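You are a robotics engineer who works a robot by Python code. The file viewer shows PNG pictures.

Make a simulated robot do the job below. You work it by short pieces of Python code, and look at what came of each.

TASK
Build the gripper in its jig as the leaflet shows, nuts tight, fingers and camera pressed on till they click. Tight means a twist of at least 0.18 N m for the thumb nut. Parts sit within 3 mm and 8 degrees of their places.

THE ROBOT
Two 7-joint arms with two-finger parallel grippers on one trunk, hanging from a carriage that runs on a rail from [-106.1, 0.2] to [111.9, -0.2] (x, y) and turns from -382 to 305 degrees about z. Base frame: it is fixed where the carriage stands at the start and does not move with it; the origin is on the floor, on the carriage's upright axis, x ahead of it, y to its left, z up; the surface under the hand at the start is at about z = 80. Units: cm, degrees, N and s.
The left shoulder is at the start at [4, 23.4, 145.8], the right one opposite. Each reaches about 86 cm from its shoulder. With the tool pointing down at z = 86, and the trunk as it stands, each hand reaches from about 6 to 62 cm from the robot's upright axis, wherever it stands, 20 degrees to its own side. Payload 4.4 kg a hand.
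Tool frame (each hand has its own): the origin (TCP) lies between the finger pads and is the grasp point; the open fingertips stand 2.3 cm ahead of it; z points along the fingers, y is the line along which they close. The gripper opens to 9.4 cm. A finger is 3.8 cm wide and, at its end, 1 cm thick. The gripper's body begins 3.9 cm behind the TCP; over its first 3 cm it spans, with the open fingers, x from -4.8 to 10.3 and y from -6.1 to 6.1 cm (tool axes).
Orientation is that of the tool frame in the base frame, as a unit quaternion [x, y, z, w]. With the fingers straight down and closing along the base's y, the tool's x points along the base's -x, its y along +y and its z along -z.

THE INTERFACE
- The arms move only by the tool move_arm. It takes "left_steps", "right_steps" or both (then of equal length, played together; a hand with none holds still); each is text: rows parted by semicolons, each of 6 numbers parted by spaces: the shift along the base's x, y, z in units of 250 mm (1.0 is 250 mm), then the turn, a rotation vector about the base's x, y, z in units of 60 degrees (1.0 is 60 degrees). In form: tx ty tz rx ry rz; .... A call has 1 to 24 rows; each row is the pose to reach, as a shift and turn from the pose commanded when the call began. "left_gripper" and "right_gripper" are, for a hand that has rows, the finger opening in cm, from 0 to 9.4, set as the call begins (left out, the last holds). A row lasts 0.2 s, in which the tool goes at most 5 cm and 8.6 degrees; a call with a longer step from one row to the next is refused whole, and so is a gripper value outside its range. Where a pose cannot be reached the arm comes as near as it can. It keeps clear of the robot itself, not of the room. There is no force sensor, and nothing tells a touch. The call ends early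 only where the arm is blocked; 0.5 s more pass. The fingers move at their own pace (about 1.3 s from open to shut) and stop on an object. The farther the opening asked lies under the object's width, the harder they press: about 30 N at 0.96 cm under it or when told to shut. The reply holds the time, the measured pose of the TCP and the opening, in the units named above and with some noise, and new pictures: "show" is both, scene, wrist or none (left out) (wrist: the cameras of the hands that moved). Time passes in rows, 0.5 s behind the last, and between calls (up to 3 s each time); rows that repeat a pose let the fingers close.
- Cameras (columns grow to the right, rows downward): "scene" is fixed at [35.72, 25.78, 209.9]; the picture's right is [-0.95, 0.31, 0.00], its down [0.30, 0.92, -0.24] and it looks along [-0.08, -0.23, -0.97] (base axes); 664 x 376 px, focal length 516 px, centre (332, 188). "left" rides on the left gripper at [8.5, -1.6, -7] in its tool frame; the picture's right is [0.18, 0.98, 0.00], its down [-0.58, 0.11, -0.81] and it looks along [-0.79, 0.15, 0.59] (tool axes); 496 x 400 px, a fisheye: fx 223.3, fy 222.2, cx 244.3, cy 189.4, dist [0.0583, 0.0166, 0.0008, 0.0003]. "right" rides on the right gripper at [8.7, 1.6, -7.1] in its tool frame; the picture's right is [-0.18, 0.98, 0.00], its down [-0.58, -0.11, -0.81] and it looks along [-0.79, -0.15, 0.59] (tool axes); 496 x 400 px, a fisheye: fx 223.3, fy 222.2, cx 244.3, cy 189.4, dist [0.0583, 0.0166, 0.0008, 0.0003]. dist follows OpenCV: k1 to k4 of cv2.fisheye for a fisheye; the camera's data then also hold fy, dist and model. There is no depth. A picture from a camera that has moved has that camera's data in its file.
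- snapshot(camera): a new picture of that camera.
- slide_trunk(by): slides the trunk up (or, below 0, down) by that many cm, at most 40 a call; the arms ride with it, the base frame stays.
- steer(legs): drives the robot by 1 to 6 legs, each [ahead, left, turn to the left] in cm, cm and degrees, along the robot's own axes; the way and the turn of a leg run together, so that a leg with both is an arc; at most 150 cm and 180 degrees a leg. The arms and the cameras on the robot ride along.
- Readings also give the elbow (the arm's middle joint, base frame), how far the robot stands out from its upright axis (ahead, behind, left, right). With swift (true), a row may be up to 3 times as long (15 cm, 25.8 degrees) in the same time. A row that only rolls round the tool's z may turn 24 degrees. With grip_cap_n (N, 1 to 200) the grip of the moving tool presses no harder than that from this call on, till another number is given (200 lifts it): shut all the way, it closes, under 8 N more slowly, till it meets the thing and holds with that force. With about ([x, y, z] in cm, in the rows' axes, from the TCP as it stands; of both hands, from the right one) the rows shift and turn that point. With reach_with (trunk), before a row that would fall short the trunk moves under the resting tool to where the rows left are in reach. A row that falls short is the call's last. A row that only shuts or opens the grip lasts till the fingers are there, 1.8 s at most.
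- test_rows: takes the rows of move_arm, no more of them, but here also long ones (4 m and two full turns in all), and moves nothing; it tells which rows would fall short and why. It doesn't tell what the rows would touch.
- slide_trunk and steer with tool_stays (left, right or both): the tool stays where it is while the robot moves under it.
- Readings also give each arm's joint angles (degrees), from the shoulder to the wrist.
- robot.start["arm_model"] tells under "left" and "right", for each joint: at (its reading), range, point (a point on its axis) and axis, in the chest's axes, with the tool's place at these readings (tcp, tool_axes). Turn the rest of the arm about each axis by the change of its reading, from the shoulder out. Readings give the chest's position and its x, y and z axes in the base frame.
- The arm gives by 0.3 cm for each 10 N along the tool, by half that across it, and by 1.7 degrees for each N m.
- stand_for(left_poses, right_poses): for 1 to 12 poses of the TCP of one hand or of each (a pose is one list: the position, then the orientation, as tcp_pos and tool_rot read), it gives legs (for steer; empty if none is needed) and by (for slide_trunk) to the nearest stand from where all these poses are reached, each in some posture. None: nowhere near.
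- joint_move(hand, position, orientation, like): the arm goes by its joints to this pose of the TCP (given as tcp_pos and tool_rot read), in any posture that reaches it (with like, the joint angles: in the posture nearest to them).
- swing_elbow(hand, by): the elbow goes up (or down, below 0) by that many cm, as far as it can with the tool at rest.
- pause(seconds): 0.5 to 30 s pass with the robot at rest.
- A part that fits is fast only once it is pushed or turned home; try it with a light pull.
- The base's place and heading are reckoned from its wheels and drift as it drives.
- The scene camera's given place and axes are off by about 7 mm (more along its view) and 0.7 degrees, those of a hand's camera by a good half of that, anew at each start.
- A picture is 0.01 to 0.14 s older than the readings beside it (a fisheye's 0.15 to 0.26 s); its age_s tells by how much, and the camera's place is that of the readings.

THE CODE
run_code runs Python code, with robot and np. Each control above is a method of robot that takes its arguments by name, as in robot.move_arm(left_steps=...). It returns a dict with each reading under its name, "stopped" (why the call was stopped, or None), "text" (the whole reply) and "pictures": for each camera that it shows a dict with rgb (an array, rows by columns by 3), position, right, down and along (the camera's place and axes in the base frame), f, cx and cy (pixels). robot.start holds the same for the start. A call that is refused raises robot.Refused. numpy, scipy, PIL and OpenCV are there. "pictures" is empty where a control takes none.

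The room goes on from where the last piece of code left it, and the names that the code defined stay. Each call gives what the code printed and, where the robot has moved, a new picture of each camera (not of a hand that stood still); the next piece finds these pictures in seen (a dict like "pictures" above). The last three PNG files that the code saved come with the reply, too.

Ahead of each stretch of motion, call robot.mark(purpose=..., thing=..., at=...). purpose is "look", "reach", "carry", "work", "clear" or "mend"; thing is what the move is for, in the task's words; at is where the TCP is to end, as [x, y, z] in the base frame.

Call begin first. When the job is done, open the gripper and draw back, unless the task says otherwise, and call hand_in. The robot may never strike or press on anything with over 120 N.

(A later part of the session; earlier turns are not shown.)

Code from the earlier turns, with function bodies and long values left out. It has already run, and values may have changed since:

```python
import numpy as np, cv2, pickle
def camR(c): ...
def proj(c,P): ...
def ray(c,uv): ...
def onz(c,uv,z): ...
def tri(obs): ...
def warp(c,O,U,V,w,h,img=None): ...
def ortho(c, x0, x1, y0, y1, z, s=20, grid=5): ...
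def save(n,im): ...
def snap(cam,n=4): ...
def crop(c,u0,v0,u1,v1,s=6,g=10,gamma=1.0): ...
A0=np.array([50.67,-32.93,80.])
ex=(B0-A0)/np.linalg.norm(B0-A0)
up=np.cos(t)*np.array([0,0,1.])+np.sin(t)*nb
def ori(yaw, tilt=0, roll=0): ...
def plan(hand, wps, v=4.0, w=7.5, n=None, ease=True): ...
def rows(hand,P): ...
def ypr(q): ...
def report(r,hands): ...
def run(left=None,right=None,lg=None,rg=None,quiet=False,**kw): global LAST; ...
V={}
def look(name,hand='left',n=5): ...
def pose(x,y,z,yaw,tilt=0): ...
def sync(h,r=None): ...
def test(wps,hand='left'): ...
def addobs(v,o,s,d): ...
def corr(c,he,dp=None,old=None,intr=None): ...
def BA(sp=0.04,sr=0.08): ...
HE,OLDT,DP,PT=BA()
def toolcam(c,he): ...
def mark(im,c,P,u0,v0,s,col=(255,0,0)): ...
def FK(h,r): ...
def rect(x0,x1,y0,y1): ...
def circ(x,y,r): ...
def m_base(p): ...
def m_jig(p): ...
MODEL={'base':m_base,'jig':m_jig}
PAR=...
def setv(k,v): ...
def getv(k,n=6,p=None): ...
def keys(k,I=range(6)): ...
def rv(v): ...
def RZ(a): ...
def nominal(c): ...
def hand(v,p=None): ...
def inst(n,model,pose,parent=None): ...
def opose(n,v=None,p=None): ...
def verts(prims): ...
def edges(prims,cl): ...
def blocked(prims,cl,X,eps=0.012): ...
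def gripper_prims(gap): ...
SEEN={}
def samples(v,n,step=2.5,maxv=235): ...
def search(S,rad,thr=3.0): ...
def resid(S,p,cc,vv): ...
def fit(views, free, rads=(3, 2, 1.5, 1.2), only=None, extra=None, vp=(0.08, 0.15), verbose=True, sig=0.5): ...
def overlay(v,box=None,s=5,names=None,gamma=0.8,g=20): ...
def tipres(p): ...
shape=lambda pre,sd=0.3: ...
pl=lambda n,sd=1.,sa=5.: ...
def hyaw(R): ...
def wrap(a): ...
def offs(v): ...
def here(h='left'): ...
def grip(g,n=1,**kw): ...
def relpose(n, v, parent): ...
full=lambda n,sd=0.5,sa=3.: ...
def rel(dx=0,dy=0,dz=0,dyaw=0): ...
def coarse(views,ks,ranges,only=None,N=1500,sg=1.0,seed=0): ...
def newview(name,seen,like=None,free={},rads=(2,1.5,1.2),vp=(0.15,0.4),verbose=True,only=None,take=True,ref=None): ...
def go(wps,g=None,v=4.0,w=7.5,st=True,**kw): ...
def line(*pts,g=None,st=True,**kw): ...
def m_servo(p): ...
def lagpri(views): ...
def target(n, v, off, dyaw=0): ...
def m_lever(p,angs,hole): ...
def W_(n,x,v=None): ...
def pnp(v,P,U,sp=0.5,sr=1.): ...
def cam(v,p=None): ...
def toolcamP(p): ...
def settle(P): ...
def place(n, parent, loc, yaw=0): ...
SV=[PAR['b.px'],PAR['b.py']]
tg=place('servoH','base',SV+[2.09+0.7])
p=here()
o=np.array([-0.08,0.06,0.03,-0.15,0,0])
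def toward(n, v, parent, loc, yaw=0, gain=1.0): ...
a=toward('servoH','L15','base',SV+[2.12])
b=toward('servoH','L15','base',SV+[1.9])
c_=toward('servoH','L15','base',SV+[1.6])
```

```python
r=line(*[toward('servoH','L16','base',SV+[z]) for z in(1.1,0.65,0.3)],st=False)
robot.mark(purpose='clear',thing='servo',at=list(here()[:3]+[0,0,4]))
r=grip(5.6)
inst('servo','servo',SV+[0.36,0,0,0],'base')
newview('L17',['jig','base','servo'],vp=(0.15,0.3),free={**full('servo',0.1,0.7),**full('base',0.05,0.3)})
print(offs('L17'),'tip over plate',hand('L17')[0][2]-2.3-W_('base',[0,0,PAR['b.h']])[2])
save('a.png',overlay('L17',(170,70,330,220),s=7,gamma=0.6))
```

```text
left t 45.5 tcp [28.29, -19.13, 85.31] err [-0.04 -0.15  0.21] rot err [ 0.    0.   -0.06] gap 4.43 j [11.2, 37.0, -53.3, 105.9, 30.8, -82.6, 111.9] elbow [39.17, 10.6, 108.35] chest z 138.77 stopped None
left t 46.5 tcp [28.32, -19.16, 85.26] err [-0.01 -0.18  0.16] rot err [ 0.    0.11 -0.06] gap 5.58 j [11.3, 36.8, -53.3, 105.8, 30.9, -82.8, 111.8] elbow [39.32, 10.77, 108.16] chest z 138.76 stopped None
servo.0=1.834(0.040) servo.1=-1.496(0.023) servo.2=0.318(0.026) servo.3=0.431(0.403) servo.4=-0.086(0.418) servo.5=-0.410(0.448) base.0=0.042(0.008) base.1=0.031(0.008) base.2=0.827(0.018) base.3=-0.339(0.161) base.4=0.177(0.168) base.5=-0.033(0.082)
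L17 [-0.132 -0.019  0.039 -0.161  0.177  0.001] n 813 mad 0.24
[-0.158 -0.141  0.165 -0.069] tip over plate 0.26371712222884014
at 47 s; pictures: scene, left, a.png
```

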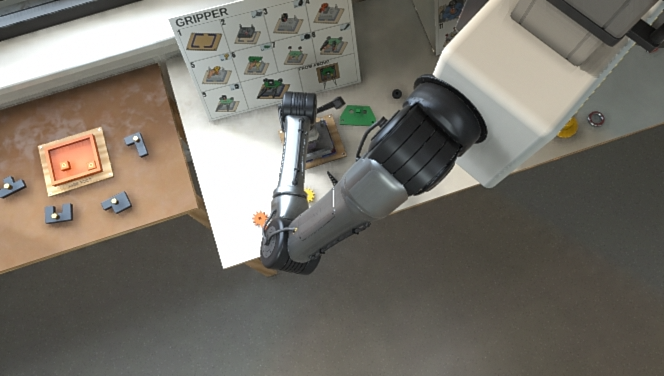

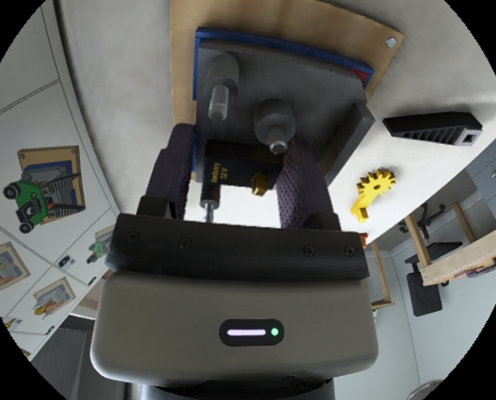

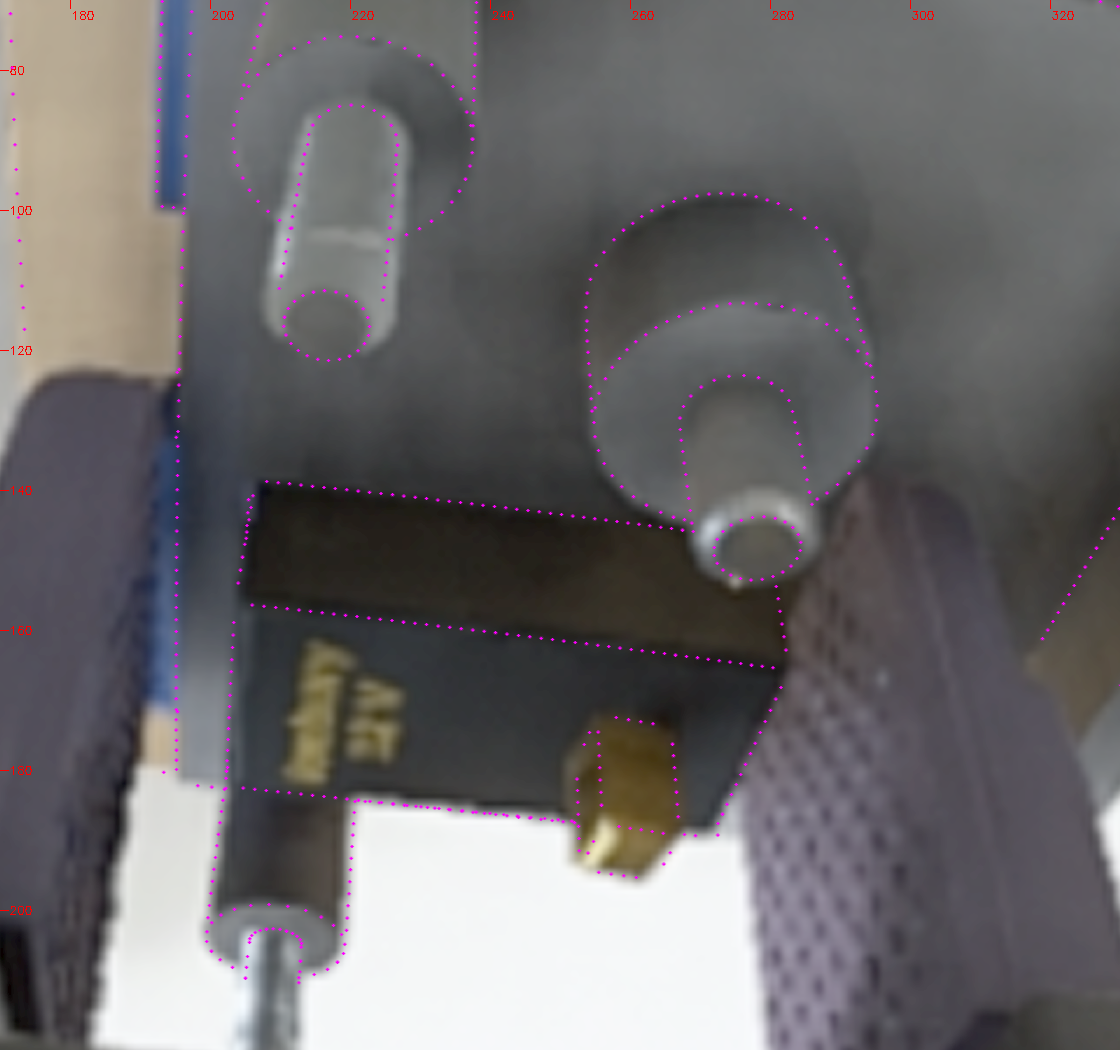

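```python
TIP=2.57
def orthoI(v,n,x0,x1,y0,y1,z,s=60,grid=1,gamma=1.,vv=None):
    # view from above in the frame of instance n: right = -x, down = +y
    T,R=opose(n,vv or v); c=cam(v); w=int((x1-x0)*s); h=int((y1-y0)*s)
    im=warp(c,T+R@[x1,y0,z],-R[:,0]/s,R[:,1]/s,w,h); im=np.ascontiguousarray((255*(im/255.)**gamma).astype(np.uint8))
    if grid:
        for x in np.arange(np.ceil(x0/grid)*grid,x1,grid):
            u=int(round((x1-x)*s)); cv2.putText(im,'%g'%round(x,2),(u+2,14),0,0.4,(255,0,0),1)
            for y in np.arange(np.ceil(y0/grid)*grid,y1,grid): cv2.drawMarker(im,(u,int(round((y-y0)*s))),(255,0,0),cv2.MARKER_CROSS,5,1)
        for y in np.arange(np.ceil(y0/grid)*grid,y1,grid): cv2.putText(im,'%g'%round(y,2),(2,int((y-y0)*s)+4),0,0.4,(255,0,0),1)
    return im
save('a.png',np.hstack([orthoI('L11','servo1',-1.2,1.2,0,2.4,4.4,s=190,grid=0.5,gamma=0.7),orthoI('L12','servo1',-1.2,1.2,0,2.4,4.4,s=190,grid=0.5,gamma=0.7),orthoI('L13','servoH',-1.2,1.2,0,2.4,4.4,s=190,grid=0.5,gamma=0.7)]))
# leaflet plane from the calibrated left views
print(PT['lfL'])
s=80; O=A0+up*10.5+ex*26.5
save('b.png',255*(warp(cam('L1'),O,ex/s,-up/s,13*s,11*s)/170.)**0.8)
O=A0+up*10.5+ex*11
save('c.png',255*(warp(cam('L14'),O,ex/s,-up/s,14*s,11*s)/140.)**0.8)
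```

```text
[ 51.096 -32.488  79.439]
at 47 s; pictures: a.png, b.png, c.png
```

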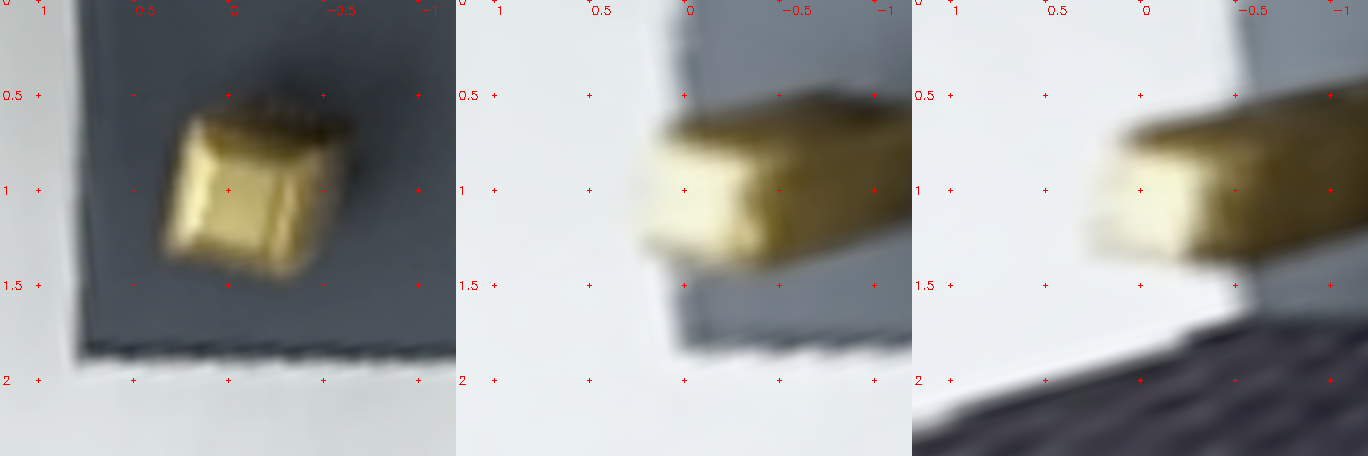

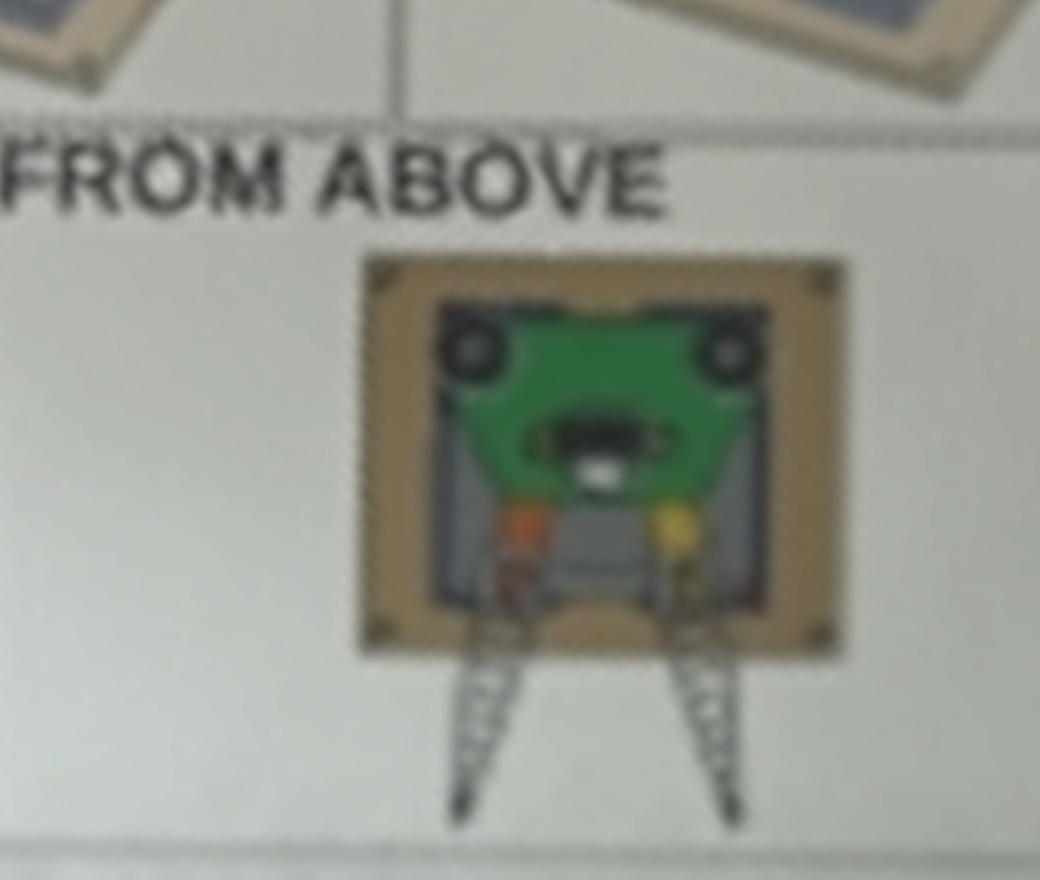

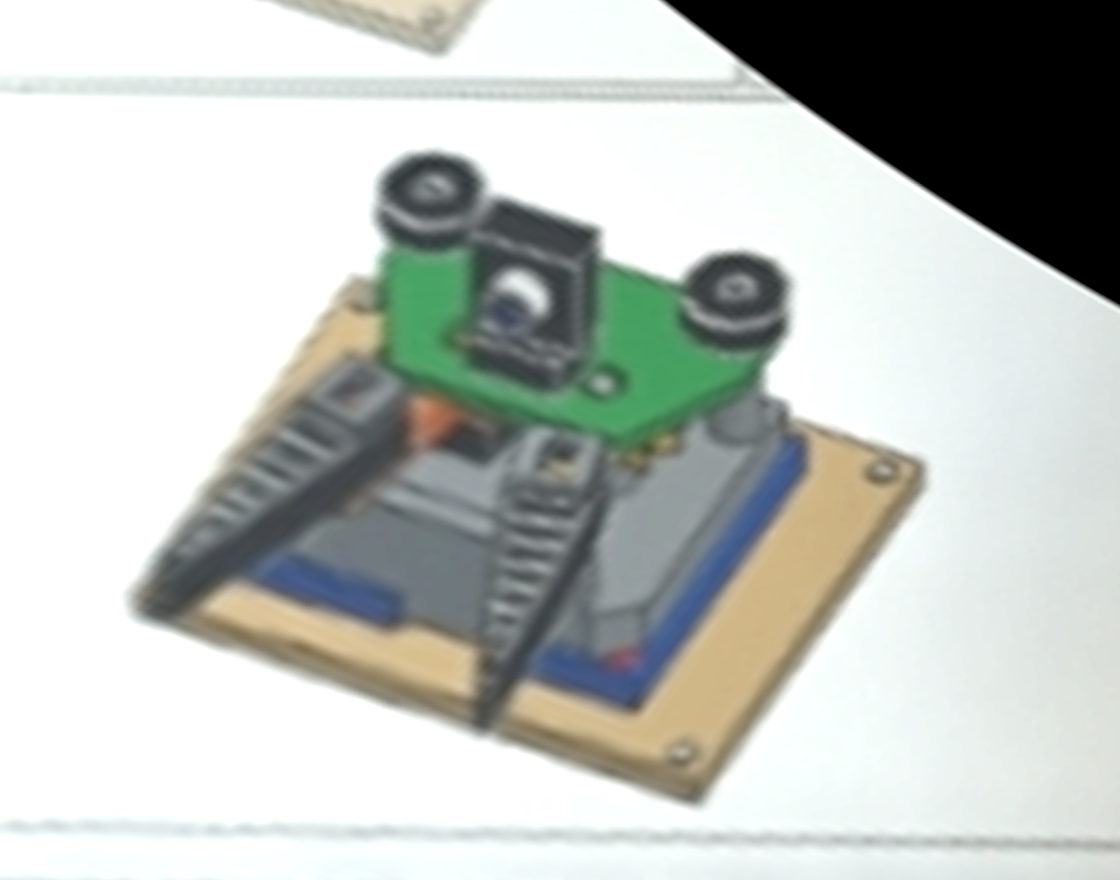

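```python
PAR['s.qa']=-12.; PAR['s.q']=0.34; PAR['s.H']=4.4
def m_servo(p):
    q=p['s.q']; M=RZ(p['s.qa'])[:2,:2].T; sq=rect(-q,q,-q,q)@M+[0,p['s.y']]; q2=p['s.q2']
    return [(rect(-p['s.a'],p['s.a'],-p['s.b'],p['s.b']),0,p['s.h'],'tbvo'),(sq,p['s.h'],p['s.H']-0.15,'bvo'),(rect(-q2,q2,-q2,q2)@M+[0,p['s.y']],p['s.H']-0.15,p['s.H'],'t')]
MODEL['servo']=m_servo; PAR['s.q2']=0.2; PAR['s.y']=1.1
LOFF=[0,-4.5,-3.45]
tg=target('or0',None,LOFF); print(tg)
robot.mark(purpose='reach',thing='orange gear lever',at=list(tg[:3]))
p=here()
r=go([(p[0],p[1]-0.1,90.3,p[3]),(37,-9,90.5,4),(tg[0],tg[1],86.3,tg[3])],v=3.5)
newview('L18',['or0','ye0','jig','base','servo'],vp=(0.2,0.3),free=shape('l',0.03))
print(offs('L18'),relpose('or0','L18','hand'))
save('a.png',overlay('L18',s=7,names=['or0']))
```

```text
[45.092  1.689 83.232  8.914  0.     0.   ]
left t 49.3 tcp [45.11, 1.65, 86.32] err [ 0.02 -0.04  0.02] rot err [ 0.11  0.12 -0.2 ] gap 5.61 j [-11.9, 71.6, -41.8, 108.4, 46.1, -50.6, 109.8] elbow [47.56, 25.51, 124.92] chest z 138.81 stopped None
l.r0=1.448(0.030) l.r1=2.018(0.018) l.w=0.681(0.009) l.t=0.724(0.019) l.w0=0.200(0.021) l.w1=0.173(0.019) l.w2=0.086(0.023) l.L=5.595(0.023) l.pa=0.378(0.021) l.pb=0.586(0.012) l.py=4.511(0.020) l.H=2.143(0.026) l.q=0.363(0.012) l.r=0.406(0.030)
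L18 [ 0.108 -0.187  0.09   0.001 -0.019 -0.085] n 130 mad 0.17
[ 0.149 -0.211  0.095 -0.343] [-0.079 -4.277 -6.608 -0.063 -0.09   0.343]
at 49 s; pictures: scene, left, a.png
```

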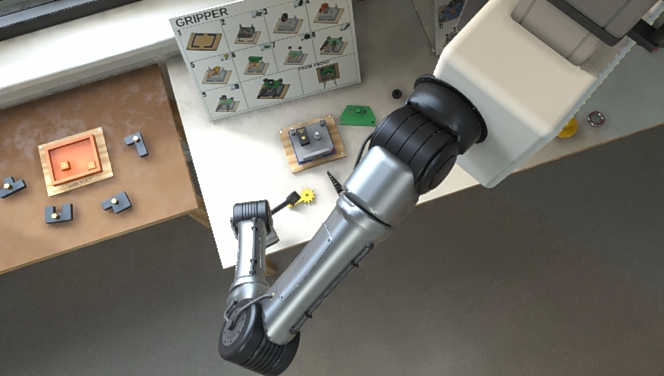

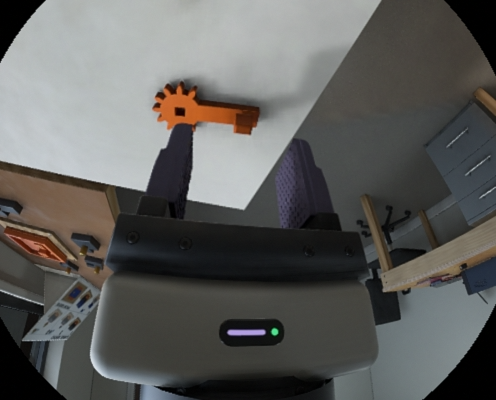

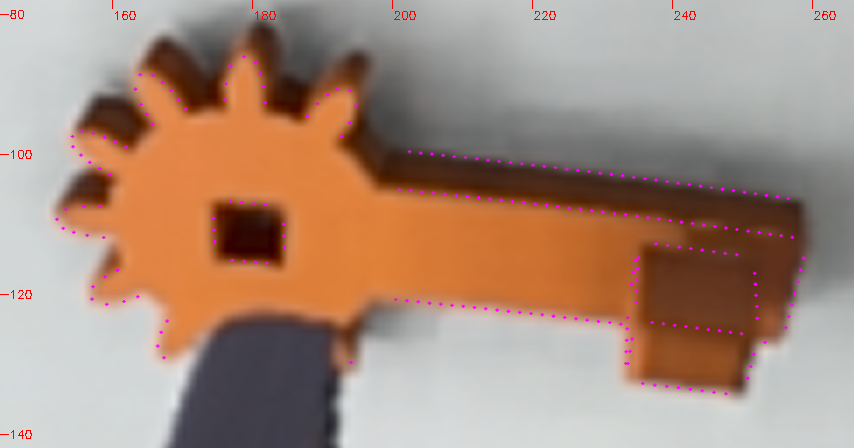

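```python
tg=target('or0',None,LOFF); o=offs('L18'); o[2]=0.03; tg[:4]-=o
r=go([tg],g=2.8,v=0.9,st=False)
r=grip(0)
inst('orH','orange',LOFF+[0,0,0],'hand')
def inhand(name,n,others=(),zt=None,sd=0.3,sa=1.0):
    look(name); SEEN[name]=list(others)+[n]; hand(name)
    if others: coarse([name],keys(name,[0,1,2,5]),[0.3,0.3,0.3,1.],only=list(others))
    coarse([name],keys(n,[0,1,2,5]),[0.3,0.2,0.3,3],only=[n])
    fit([name],full(n,sd,sa),vp=(0.1,0.2),rads=(2,1.5,1.2)); print('on table',relpose(n,name,None))
inhand('L19','orH')
save('a.png',overlay('L19',s=7))
```

```text
left t 50.7 tcp [44.85, 1.9, 83.09] err [-0.09  0.   -0.11] rot err [ 0.23  0.02 -0.08] gap 2.81 j [-11.3, 67.2, -42.7, 103.1, 44.6, -49.4, 107.8] elbow [46.44, 25.11, 122.36] chest z 138.8 stopped None
left t 51.4 tcp [44.85, 1.9, 83.08] err [-0.09  0.   -0.12] rot err [ 0.23  0.02 -0.08] gap 1.09 j [-11.3, 67.1, -42.7, 103.1, 44.6, -49.4, 107.8] elbow [46.44, 25.11, 122.36] chest z 138.81 stopped None
orH.0=-0.031(0.048) orH.1=-4.463(0.018) orH.2=-3.233(0.049) orH.3=0.079(0.325) orH.4=0.103(0.393) orH.5=-0.017(0.270)
L19 [ 0. -0.  0. -0. -0. -0.] n 97 mad 0.14
on table [45.594 -2.511  0.122  0.244  0.204  9.173]
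at 51 s; pictures: scene, left, a.png
```

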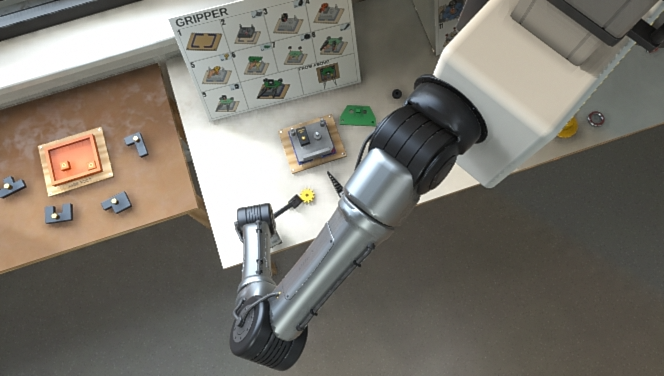

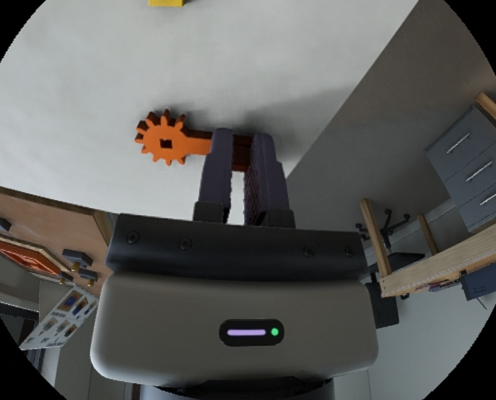

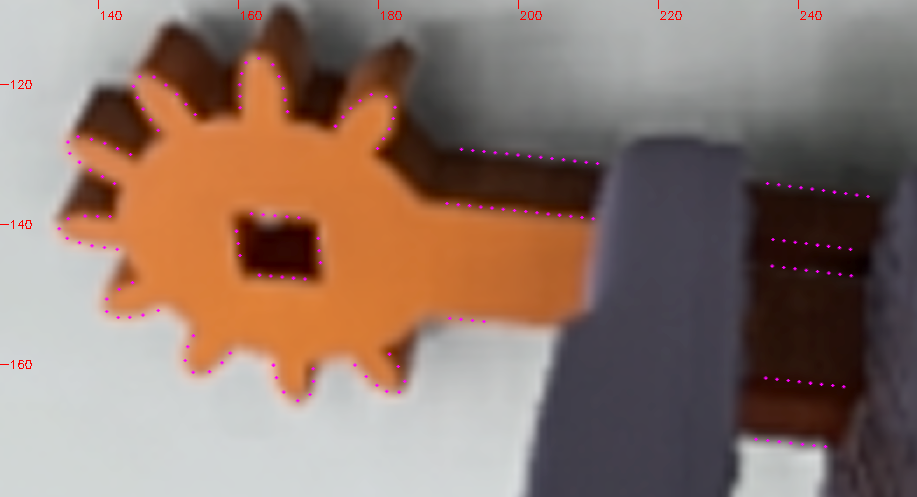

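```python
fit(['L19'],{'orH.0':0.1,'orH.1':0.1,'orH.2':(-3.29,0.005),'orH.3':(0,0.3),'orH.4':(0,0.3),'orH.5':(0,0.5)},vp=None,rads=(1.5,1.2))
SH=[0,PAR['s.y']]
tg=place('orH','servo',SH+[4.4+0.55],-12); print(tg)
robot.mark(purpose='carry',thing='orange gear lever',at=list(tg[:3]-[0,0,1.8]))
p=here(); o=np.array([-0.2,-0.03,0.05,-0.15,0,0])
r=go([(p[0]-0.6,p[1]-0.5,86.5,p[3]),(35.5,-7.5,90.3,-5),tg-o],v=3)
newview('L20',['jig','base','servo','orH'],vp=(0.15,0.3),free={**full('orH',0.03,0.5),**pl('base',0.05,0.4),**pl('servo',0.03,0.4)})
print(relpose('orH','L20','servo')-(SH+[0,0,0,-12]),offs('L20'))
save('a.png',overlay('L20',(100,20,320,200),s=5.5,gamma=0.6))
```

```text
orH.0=0.022(0.009) orH.1=-4.483(0.008) orH.2=-3.289(0.005) orH.3=0.046(0.218) orH.4=-0.009(0.240) orH.5=-0.026(0.200)
L19 [ 0. -0.  0. -0. -0. -0.] n 96 mad 0.17
[ 29.799 -13.431  89.172 -13.111   0.      0.   ]
left t 53.9 tcp [30.02, -13.44, 89.27] err [ 0.02 -0.04  0.15] rot err [ 0.11 -0.01 -0.01] gap 1.09 j [6.8, 47.2, -51.7, 118.0, 33.2, -83.0, 103.2] elbow [42.56, 16.16, 112.1] chest z 138.78 stopped None
orH.0=0.028(0.019) orH.1=-4.478(0.010) orH.2=-3.281(0.020) orH.3=-0.033(0.267) orH.4=-0.012(0.300) orH.5=-0.074(0.218) base.0=0.036(0.007) base.1=0.046(0.006) base.5=-0.011(0.081) servo.0=1.850(0.011) servo.1=-1.486(0.012) servo.5=-0.461(0.317)
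L20 [-0.063  0.176 -0.126 -0.264  0.175  0.127] n 954 mad 0.25
[ 0.127  0.149  4.907 -0.317  0.089  0.268] [-0.078  0.154 -0.019  0.137]
at 54 s; pictures: scene, left, a.png
```

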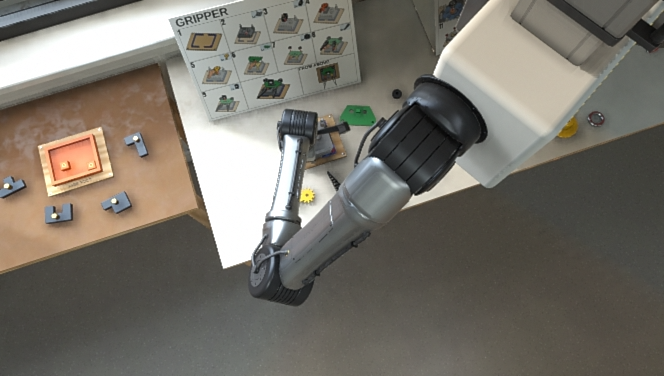

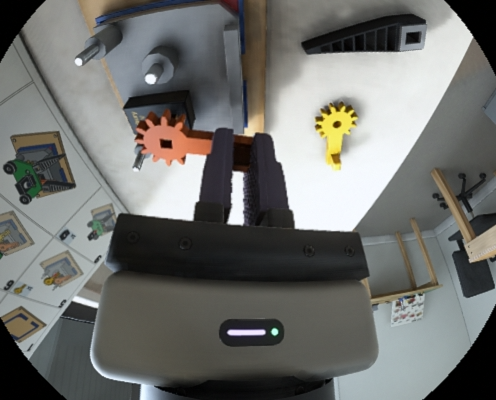

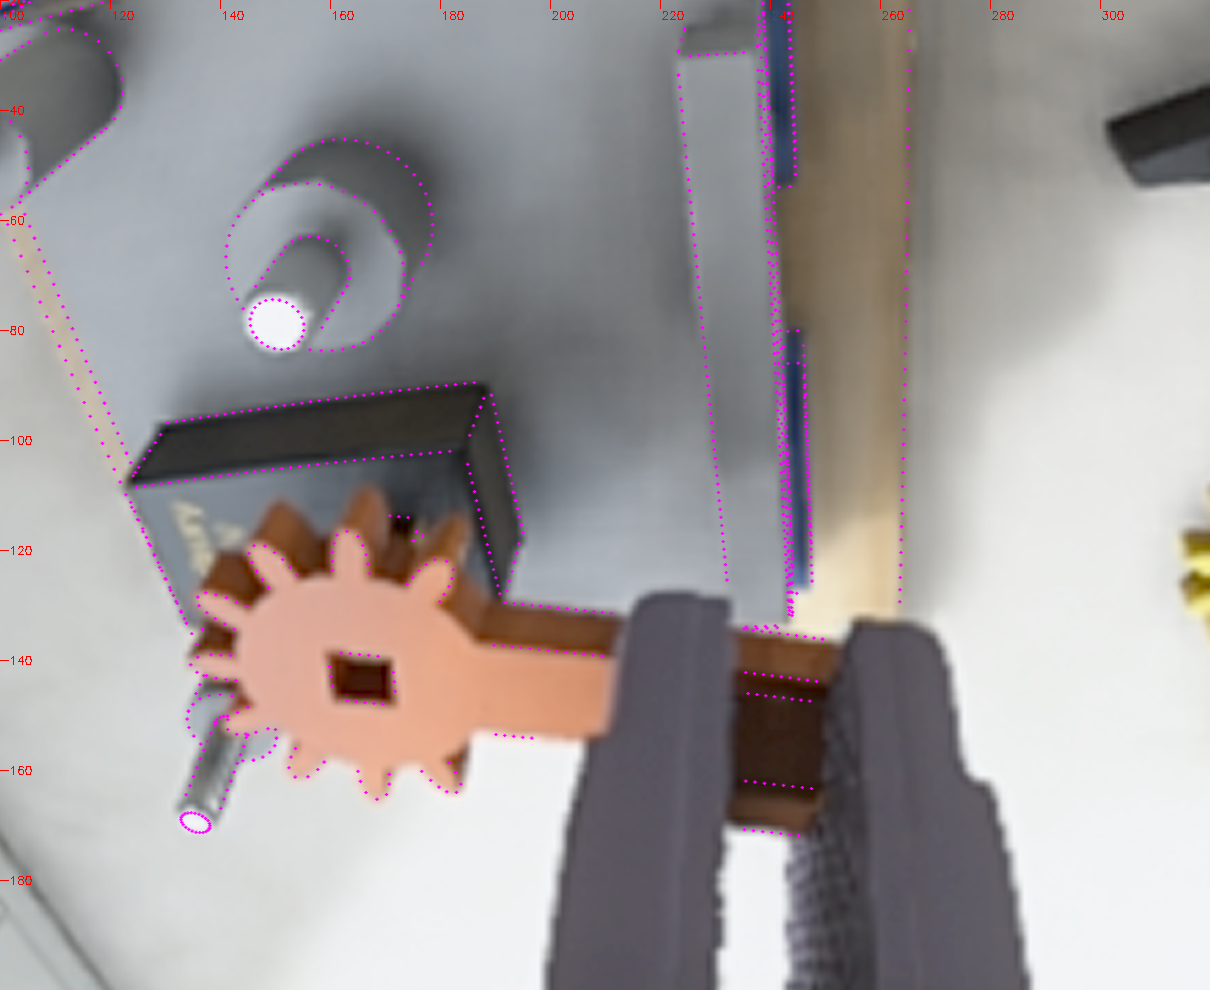

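```python
r=line(*[toward('orH','L20','servo',SH+[z],-12) for z in(4.7,4.45,4.2,3.95)])
newview('L21',['jig','base','servo','orH'],vp=(0.15,0.3),free={**full('orH',0.05,1.5),**pl('base',0.05,0.4),**pl('servo',0.03,0.4)})
print(relpose('orH','L21','servo')-(SH+[0,0,0,-12]),offs('L21'))
save('a.png',overlay('L21',(100,40,300,200),s=6,gamma=0.6))
```

```text
left t 55.0 tcp [29.93, -13.76, 88.2] err [ 0.04 -0.21  0.04] rot err [ 0.11 -0.01 -0.21] gap 1.09 j [6.7, 46.3, -52.1, 116.2, 32.6, -81.9, 102.2] elbow [42.07, 15.95, 111.78] chest z 138.78 stopped None
orH.0=0.018(0.029) orH.1=-4.478(0.013) orH.2=-3.273(0.030) orH.3=-0.190(0.349) orH.4=-0.046(0.381) orH.5=-0.184(0.282) base.0=0.030(0.006) base.1=-0.010(0.007) base.5=-0.211(0.084) servo.0=1.842(0.013) servo.1=-1.512(0.013) servo.5=-0.364(0.317)
L21 [-0.104  0.152  0.081 -0.426  0.173  0.022] n 953 mad 0.27
[-0.06   0.001  4.097 -0.649  0.036 -0.346] [-0.123  0.069  0.107 -0.201]
at 55 s; pictures: scene, left, a.png
```

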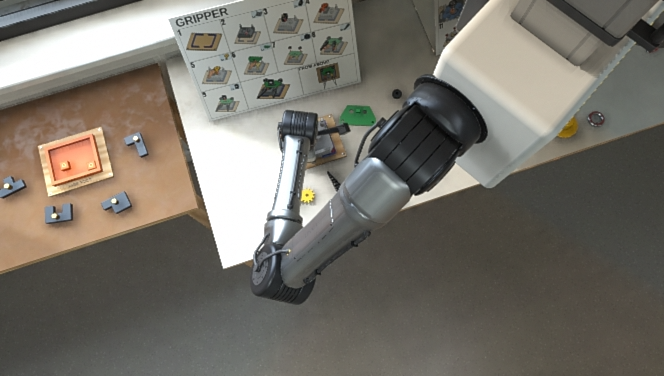

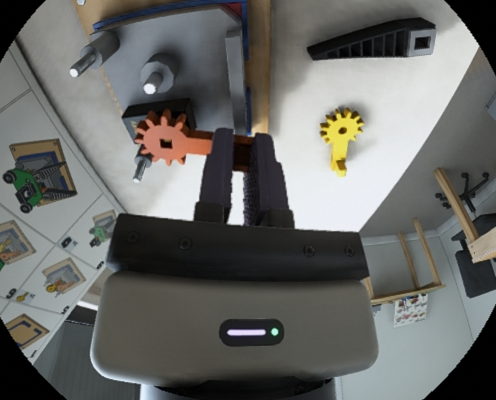

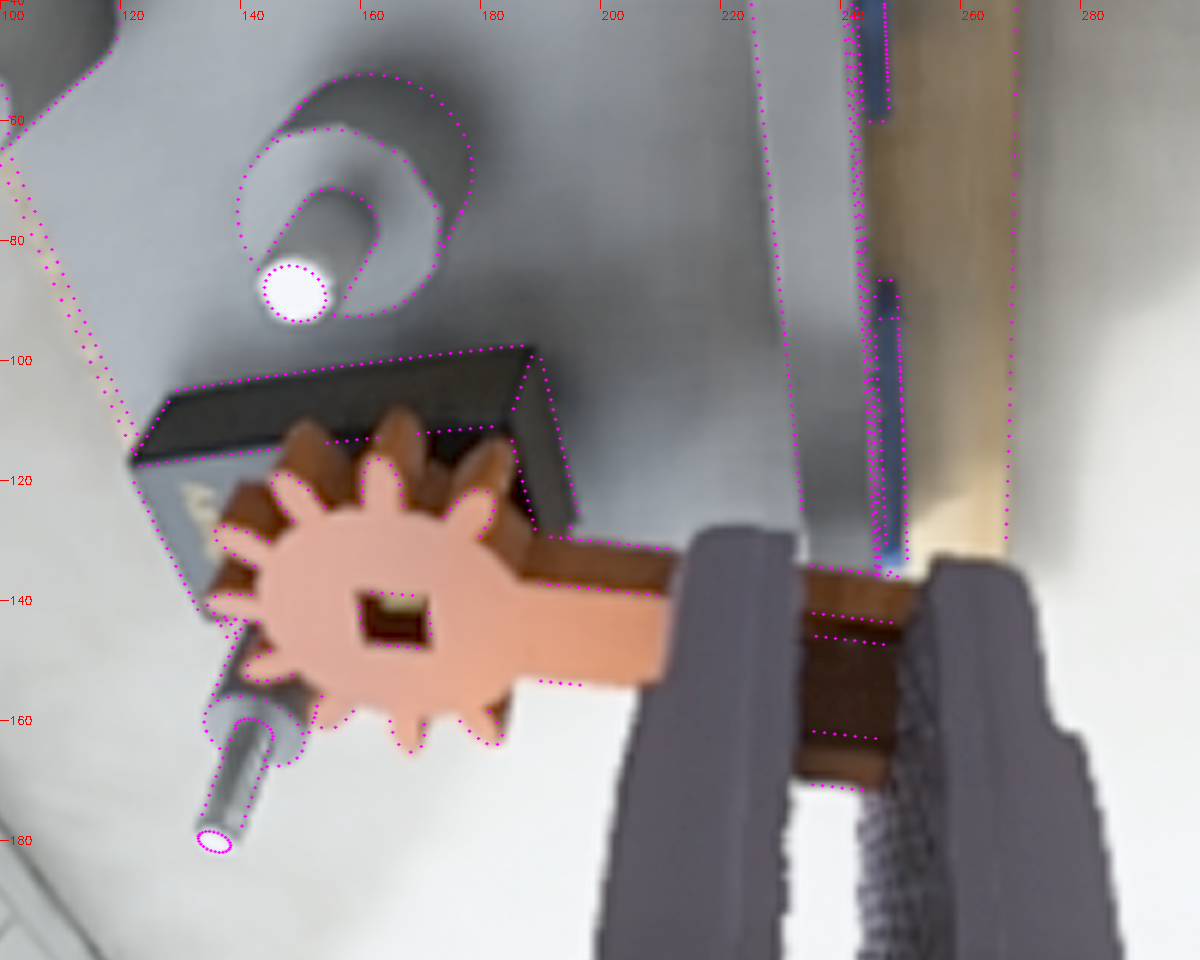

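```python
r=line(*[toward('orH','L21','servo',[-0.02,PAR['s.y'],z],-12.2) for z in(3.75,3.4,3.12)],st=False)
robot.mark(purpose='clear',thing='orange gear lever',at=list(here()[:3]+[0,0,4]))
r=grip(2.6)
inst('or','orange',[PAR['b.px']+0.02,-0.4,3.48,0,0,-12.3],'base')
newview('L22',['jig','base','servo','or'],vp=(0.15,0.3),free={**full('or',0.1,1.),**pl('base',0.05,0.4),**pl('servo',0.03,0.4)})
print(offs('L22'))
save('a.png',overlay('L22',(100,40,300,200),s=6,gamma=0.6))
```

```text
left t 56.0 tcp [29.81, -13.73, 87.5] err [-0.1  -0.18  0.31] rot err [ 0.13  0.1  -0.13] gap 1.09 j [6.5, 45.9, -52.2, 115.0, 32.3, -81.0, 101.9] elbow [41.76, 15.53, 111.39] chest z 138.8 stopped None
left t 57.0 tcp [29.94, -13.73, 87.45] err [ 0.03 -0.18  0.26] rot err [ 0.01  0.11 -0.02] gap 2.53 j [6.5, 45.9, -52.1, 114.9, 32.3, -80.9, 101.9] elbow [41.76, 15.53, 111.39] chest z 138.78 stopped None
or.0=1.856(0.023) or.1=-0.337(0.012) or.2=3.568(0.025) or.3=0.078(0.313) or.4=0.173(0.395) or.5=-12.559(0.274) base.0=0.032(0.005) base.1=-0.046(0.007) base.5=-0.238(0.074) servo.0=1.871(0.014) servo.1=-1.470(0.015) servo.5=-0.146(0.337)
L22 [-0.102  0.111 -0.079 -0.262  0.112 -0.033] n 1018 mad 0.29
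[-0.098 -0.054  0.232 -0.096]
at 57 s; pictures: scene, left, a.png
```

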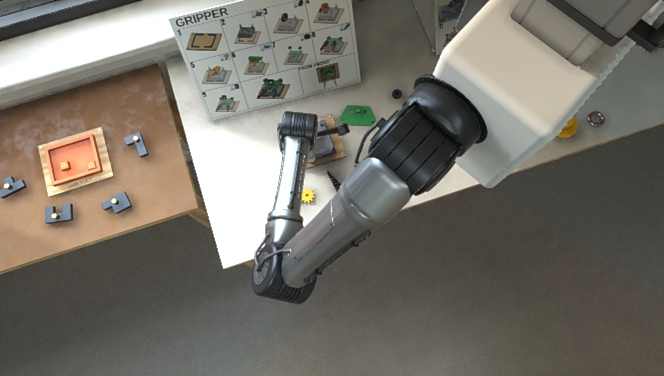

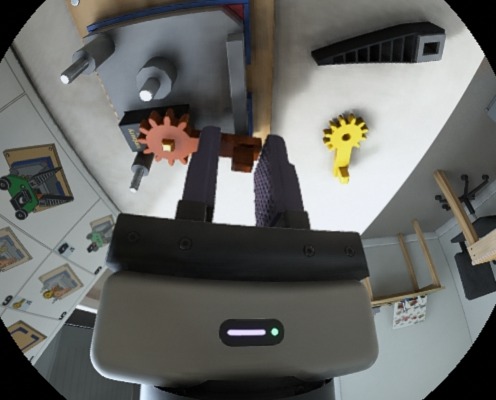

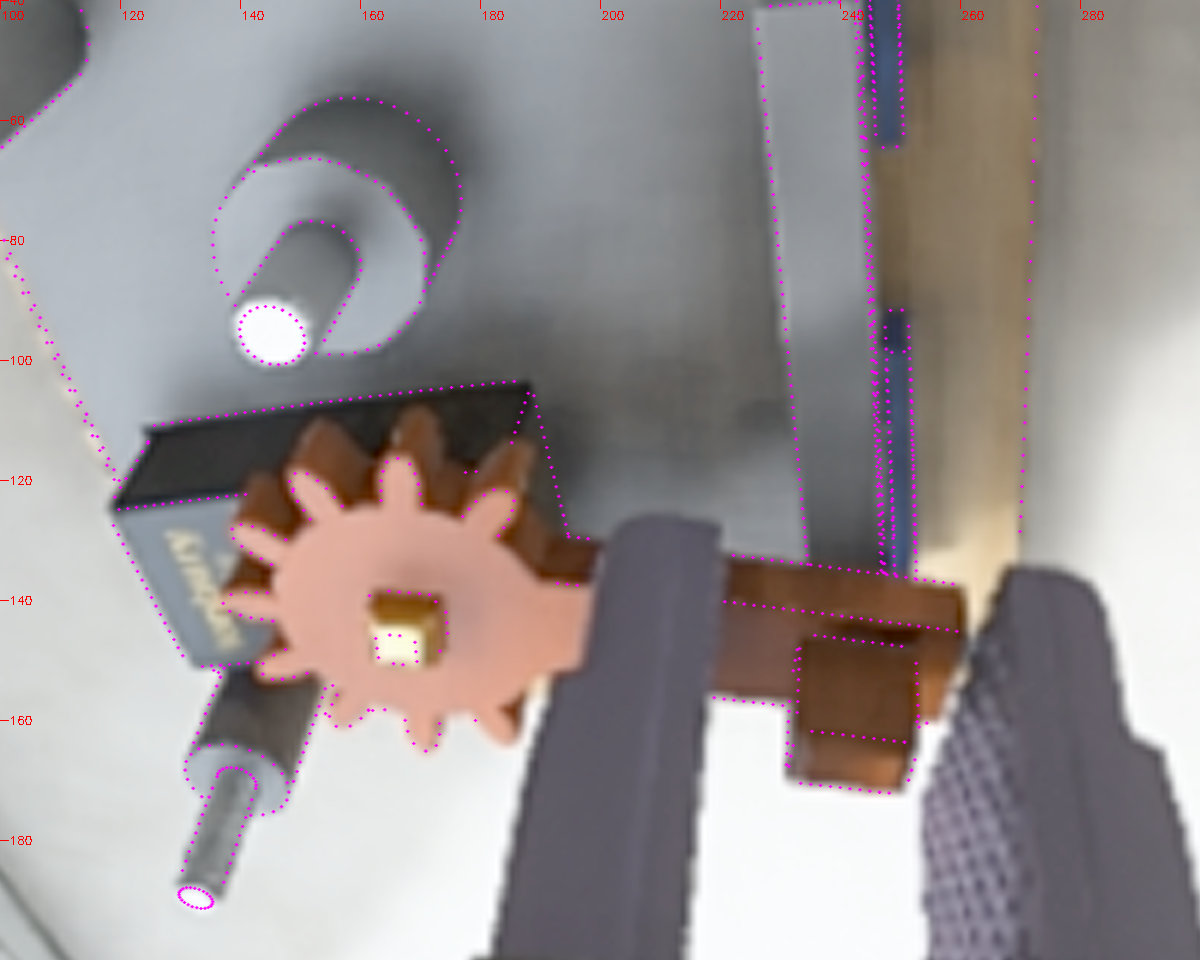

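```python
LOFF=[0,-4.5,-3.55]
tg=target('ye0',None,LOFF); print(tg)
robot.mark(purpose='reach',thing='yellow gear lever',at=list(tg[:3]))
p=here()
r=go([(p[0],p[1]-0.1,89.8,p[3]),(33.5,-8,89.6,-48),(tg[0]-0.1,tg[1]+0.1,86.0,tg[3])],v=3.0,w=8)
newview('L23',['ye0','jig','base','servo','or'],vp=(0.2,0.3),free={**pl('ye0',0.1,1),**full('or',0.05,0.5)})
print(offs('L23'),relpose('ye0','L23','hand'))
save('a.png',overlay('L23',(20,60,300,230),s=5))
```

```text
[ 37.083  -3.766  83.332 -79.95    0.      0.   ]
left t 59.7 tcp [37.01, -3.77, 85.96] err [ 0.03 -0.1  -0.04] rot err [ 0.09 -0.07  0.18] gap 2.6 j [8.7, 65.5, -65.7, 114.8, 36.4, -59.1, 38.8] elbow [48.15, 20.77, 121.16] chest z 138.78 stopped None
ye0.0=32.647(0.031) ye0.1=-4.605(0.031) ye0.5=-80.022(0.184) or.0=1.856(0.050) or.1=-0.337(0.050) or.2=3.568(0.050) or.3=0.078(0.500) or.4=0.173(0.500) or.5=-12.559(0.500)
L23 [ 0.083  0.049 -0.092  0.176  0.016 -0.013] n 402 mad 0.27
[ 0.145 -0.005 -0.076  0.139] [ 0.155 -4.589 -6.131 -0.126 -0.266 -0.211]
at 60 s; pictures: scene, left, a.png
```

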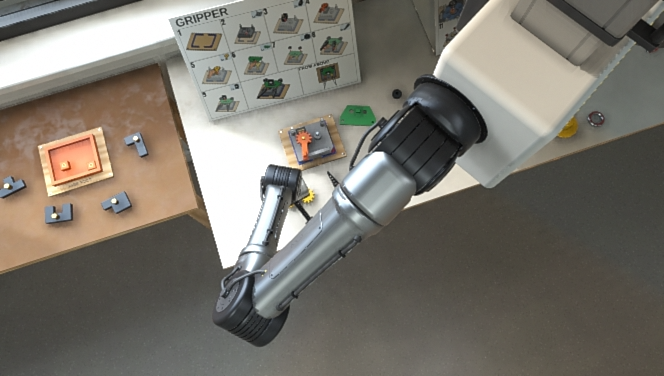

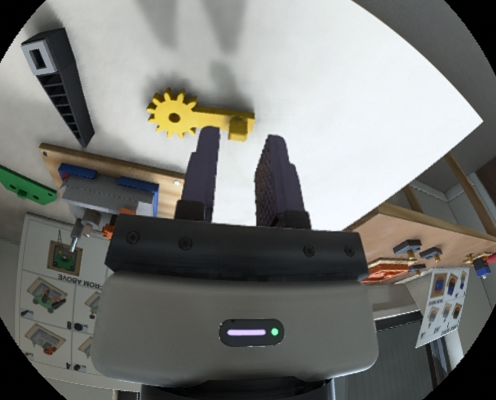

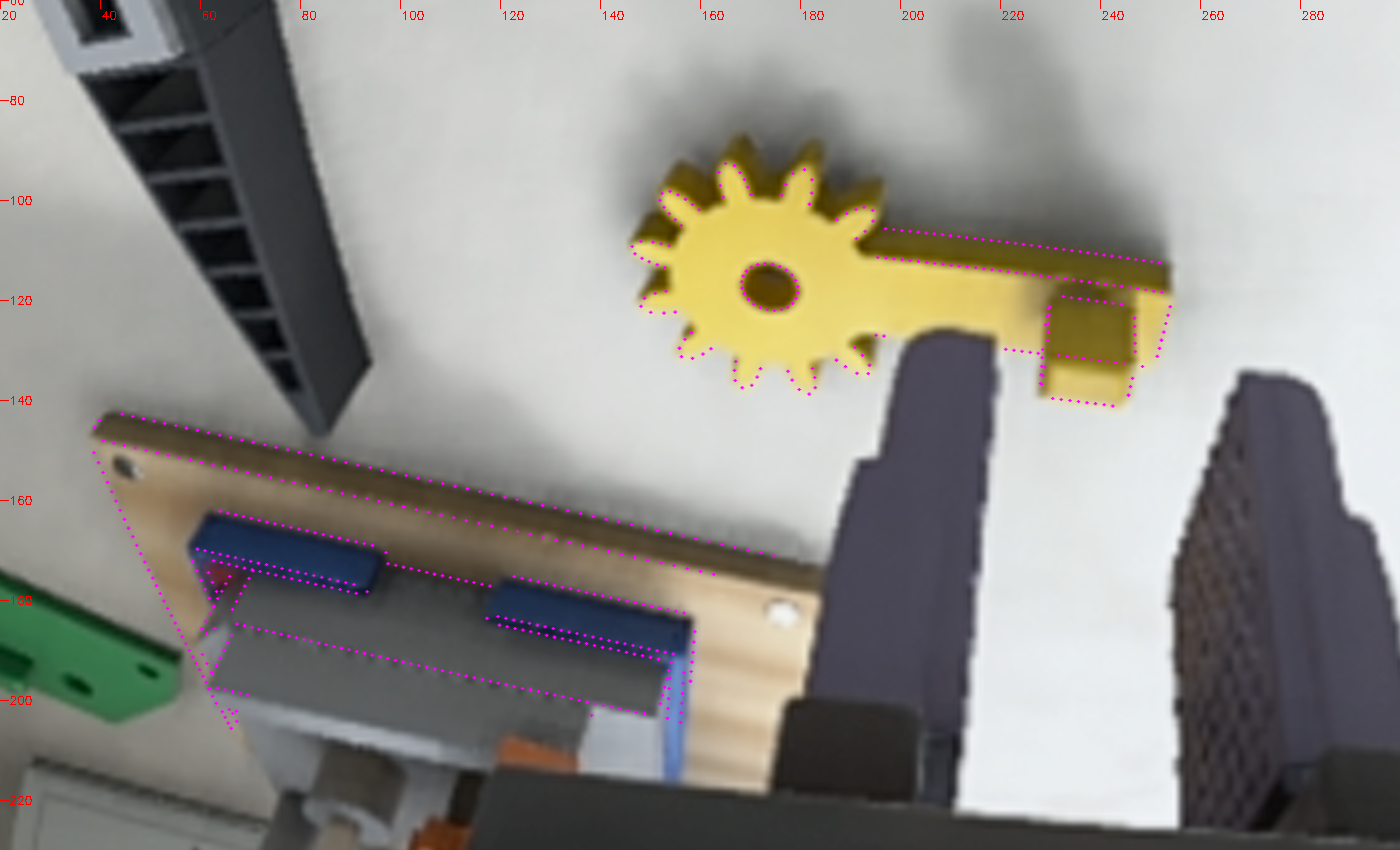

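```python
tg=target('ye0',None,LOFF); tg[:4]-=offs('L23')
r=go([tg],v=0.9,st=False)
r=grip(0)
inst('yeH','yellow',LOFF+[0,0,0],'hand')
inhand('L24','yeH',['jig','base'])
PIN=[PAR['b.nx'],PAR['b.ny']]
if 0.9<r['left_finger_gap']<1.3:
    tg=place('yeH','base',PIN+[5.35],12.3); print(tg)
    robot.mark(purpose='carry',thing='yellow gear lever',at=list(tg[:3]-[0,0,1.8]))
    p=here(); o=np.array([-0.1,0.08,0.03,0,0,0])
    r=go([(p[0]-0.5,p[1]-0.2,87,p[3]+3),(29.5,-8,91,-25),tg-o],v=3,w=8)
    newview('L25',['jig','base','servo','or','yeH'],vp=(0.15,0.3),free={**full('yeH',0.03,0.5),**pl('base',0.05,0.4),**pl('or',0.05,0.5)})
    print(relpose('yeH','L25','base')-(PIN+[0,0,0,12.3]),offs('L25'))
    save('a.png',overlay('L25',(100,60,320,220),s=6,gamma=0.6))
```

```text
left t 60.9 tcp [36.95, -3.89, 83.24] err [ 0.02 -0.07 -0.17] rot err [ 0.16  0.01 -0.02] gap 2.6 j [8.3, 62.6, -66.3, 110.1, 35.3, -57.2, 37.3] elbow [47.28, 20.21, 119.31] chest z 138.78 stopped None
left t 61.9 tcp [36.94, -3.89, 83.24] err [ 0.01 -0.07 -0.17] rot err [ 0.16  0.01 -0.02] gap 1.07 j [8.3, 62.6, -66.3, 110.1, 35.3, -57.2, 37.3] elbow [47.28, 20.21, 119.31] chest z 138.78 stopped None
yeH.0=0.011(0.054) yeH.1=-4.464(0.020) yeH.2=-3.446(0.056) yeH.3=-0.667(0.347) yeH.4=0.102(0.397) yeH.5=-0.394(0.287)
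L24 [ 0.063 -0.065 -0.119  0.13  -0.224 -0.059] n 325 mad 0.21
on table [ 32.619  -4.638  -0.016   0.264   0.42  -80.668]
[ 24.251 -13.424  89.413  11.763   0.      0.   ]
left t 65.2 tcp [24.38, -13.64, 89.41] err [ 0.03 -0.14  0.03] rot err [0.23 0.02 0.06] gap 1.07 j [1.5, 39.2, -49.3, 120.9, 25.7, -90.2, 128.7] elbow [37.86, 15.88, 108.26] chest z 138.81 stopped None
yeH.0=0.011(0.019) yeH.1=-4.478(0.010) yeH.2=-3.445(0.020) yeH.3=-0.699(0.270) yeH.4=-0.062(0.298) yeH.5=-0.205(0.223) base.0=0.035(0.008) base.1=-0.043(0.012) base.5=-0.096(0.095) or.0=1.859(0.018) or.1=-0.365(0.018) or.5=-12.722(0.356)
L25 [-0.063  0.097 -0.098 -0.165  0.09  -0.432] n 814 mad 0.22
[-0.014 -0.055  5.278 -0.266 -0.274 -0.326] [-0.078  0.04  -0.037 -0.371]
at 65 s; pictures: scene, left, a.png
```

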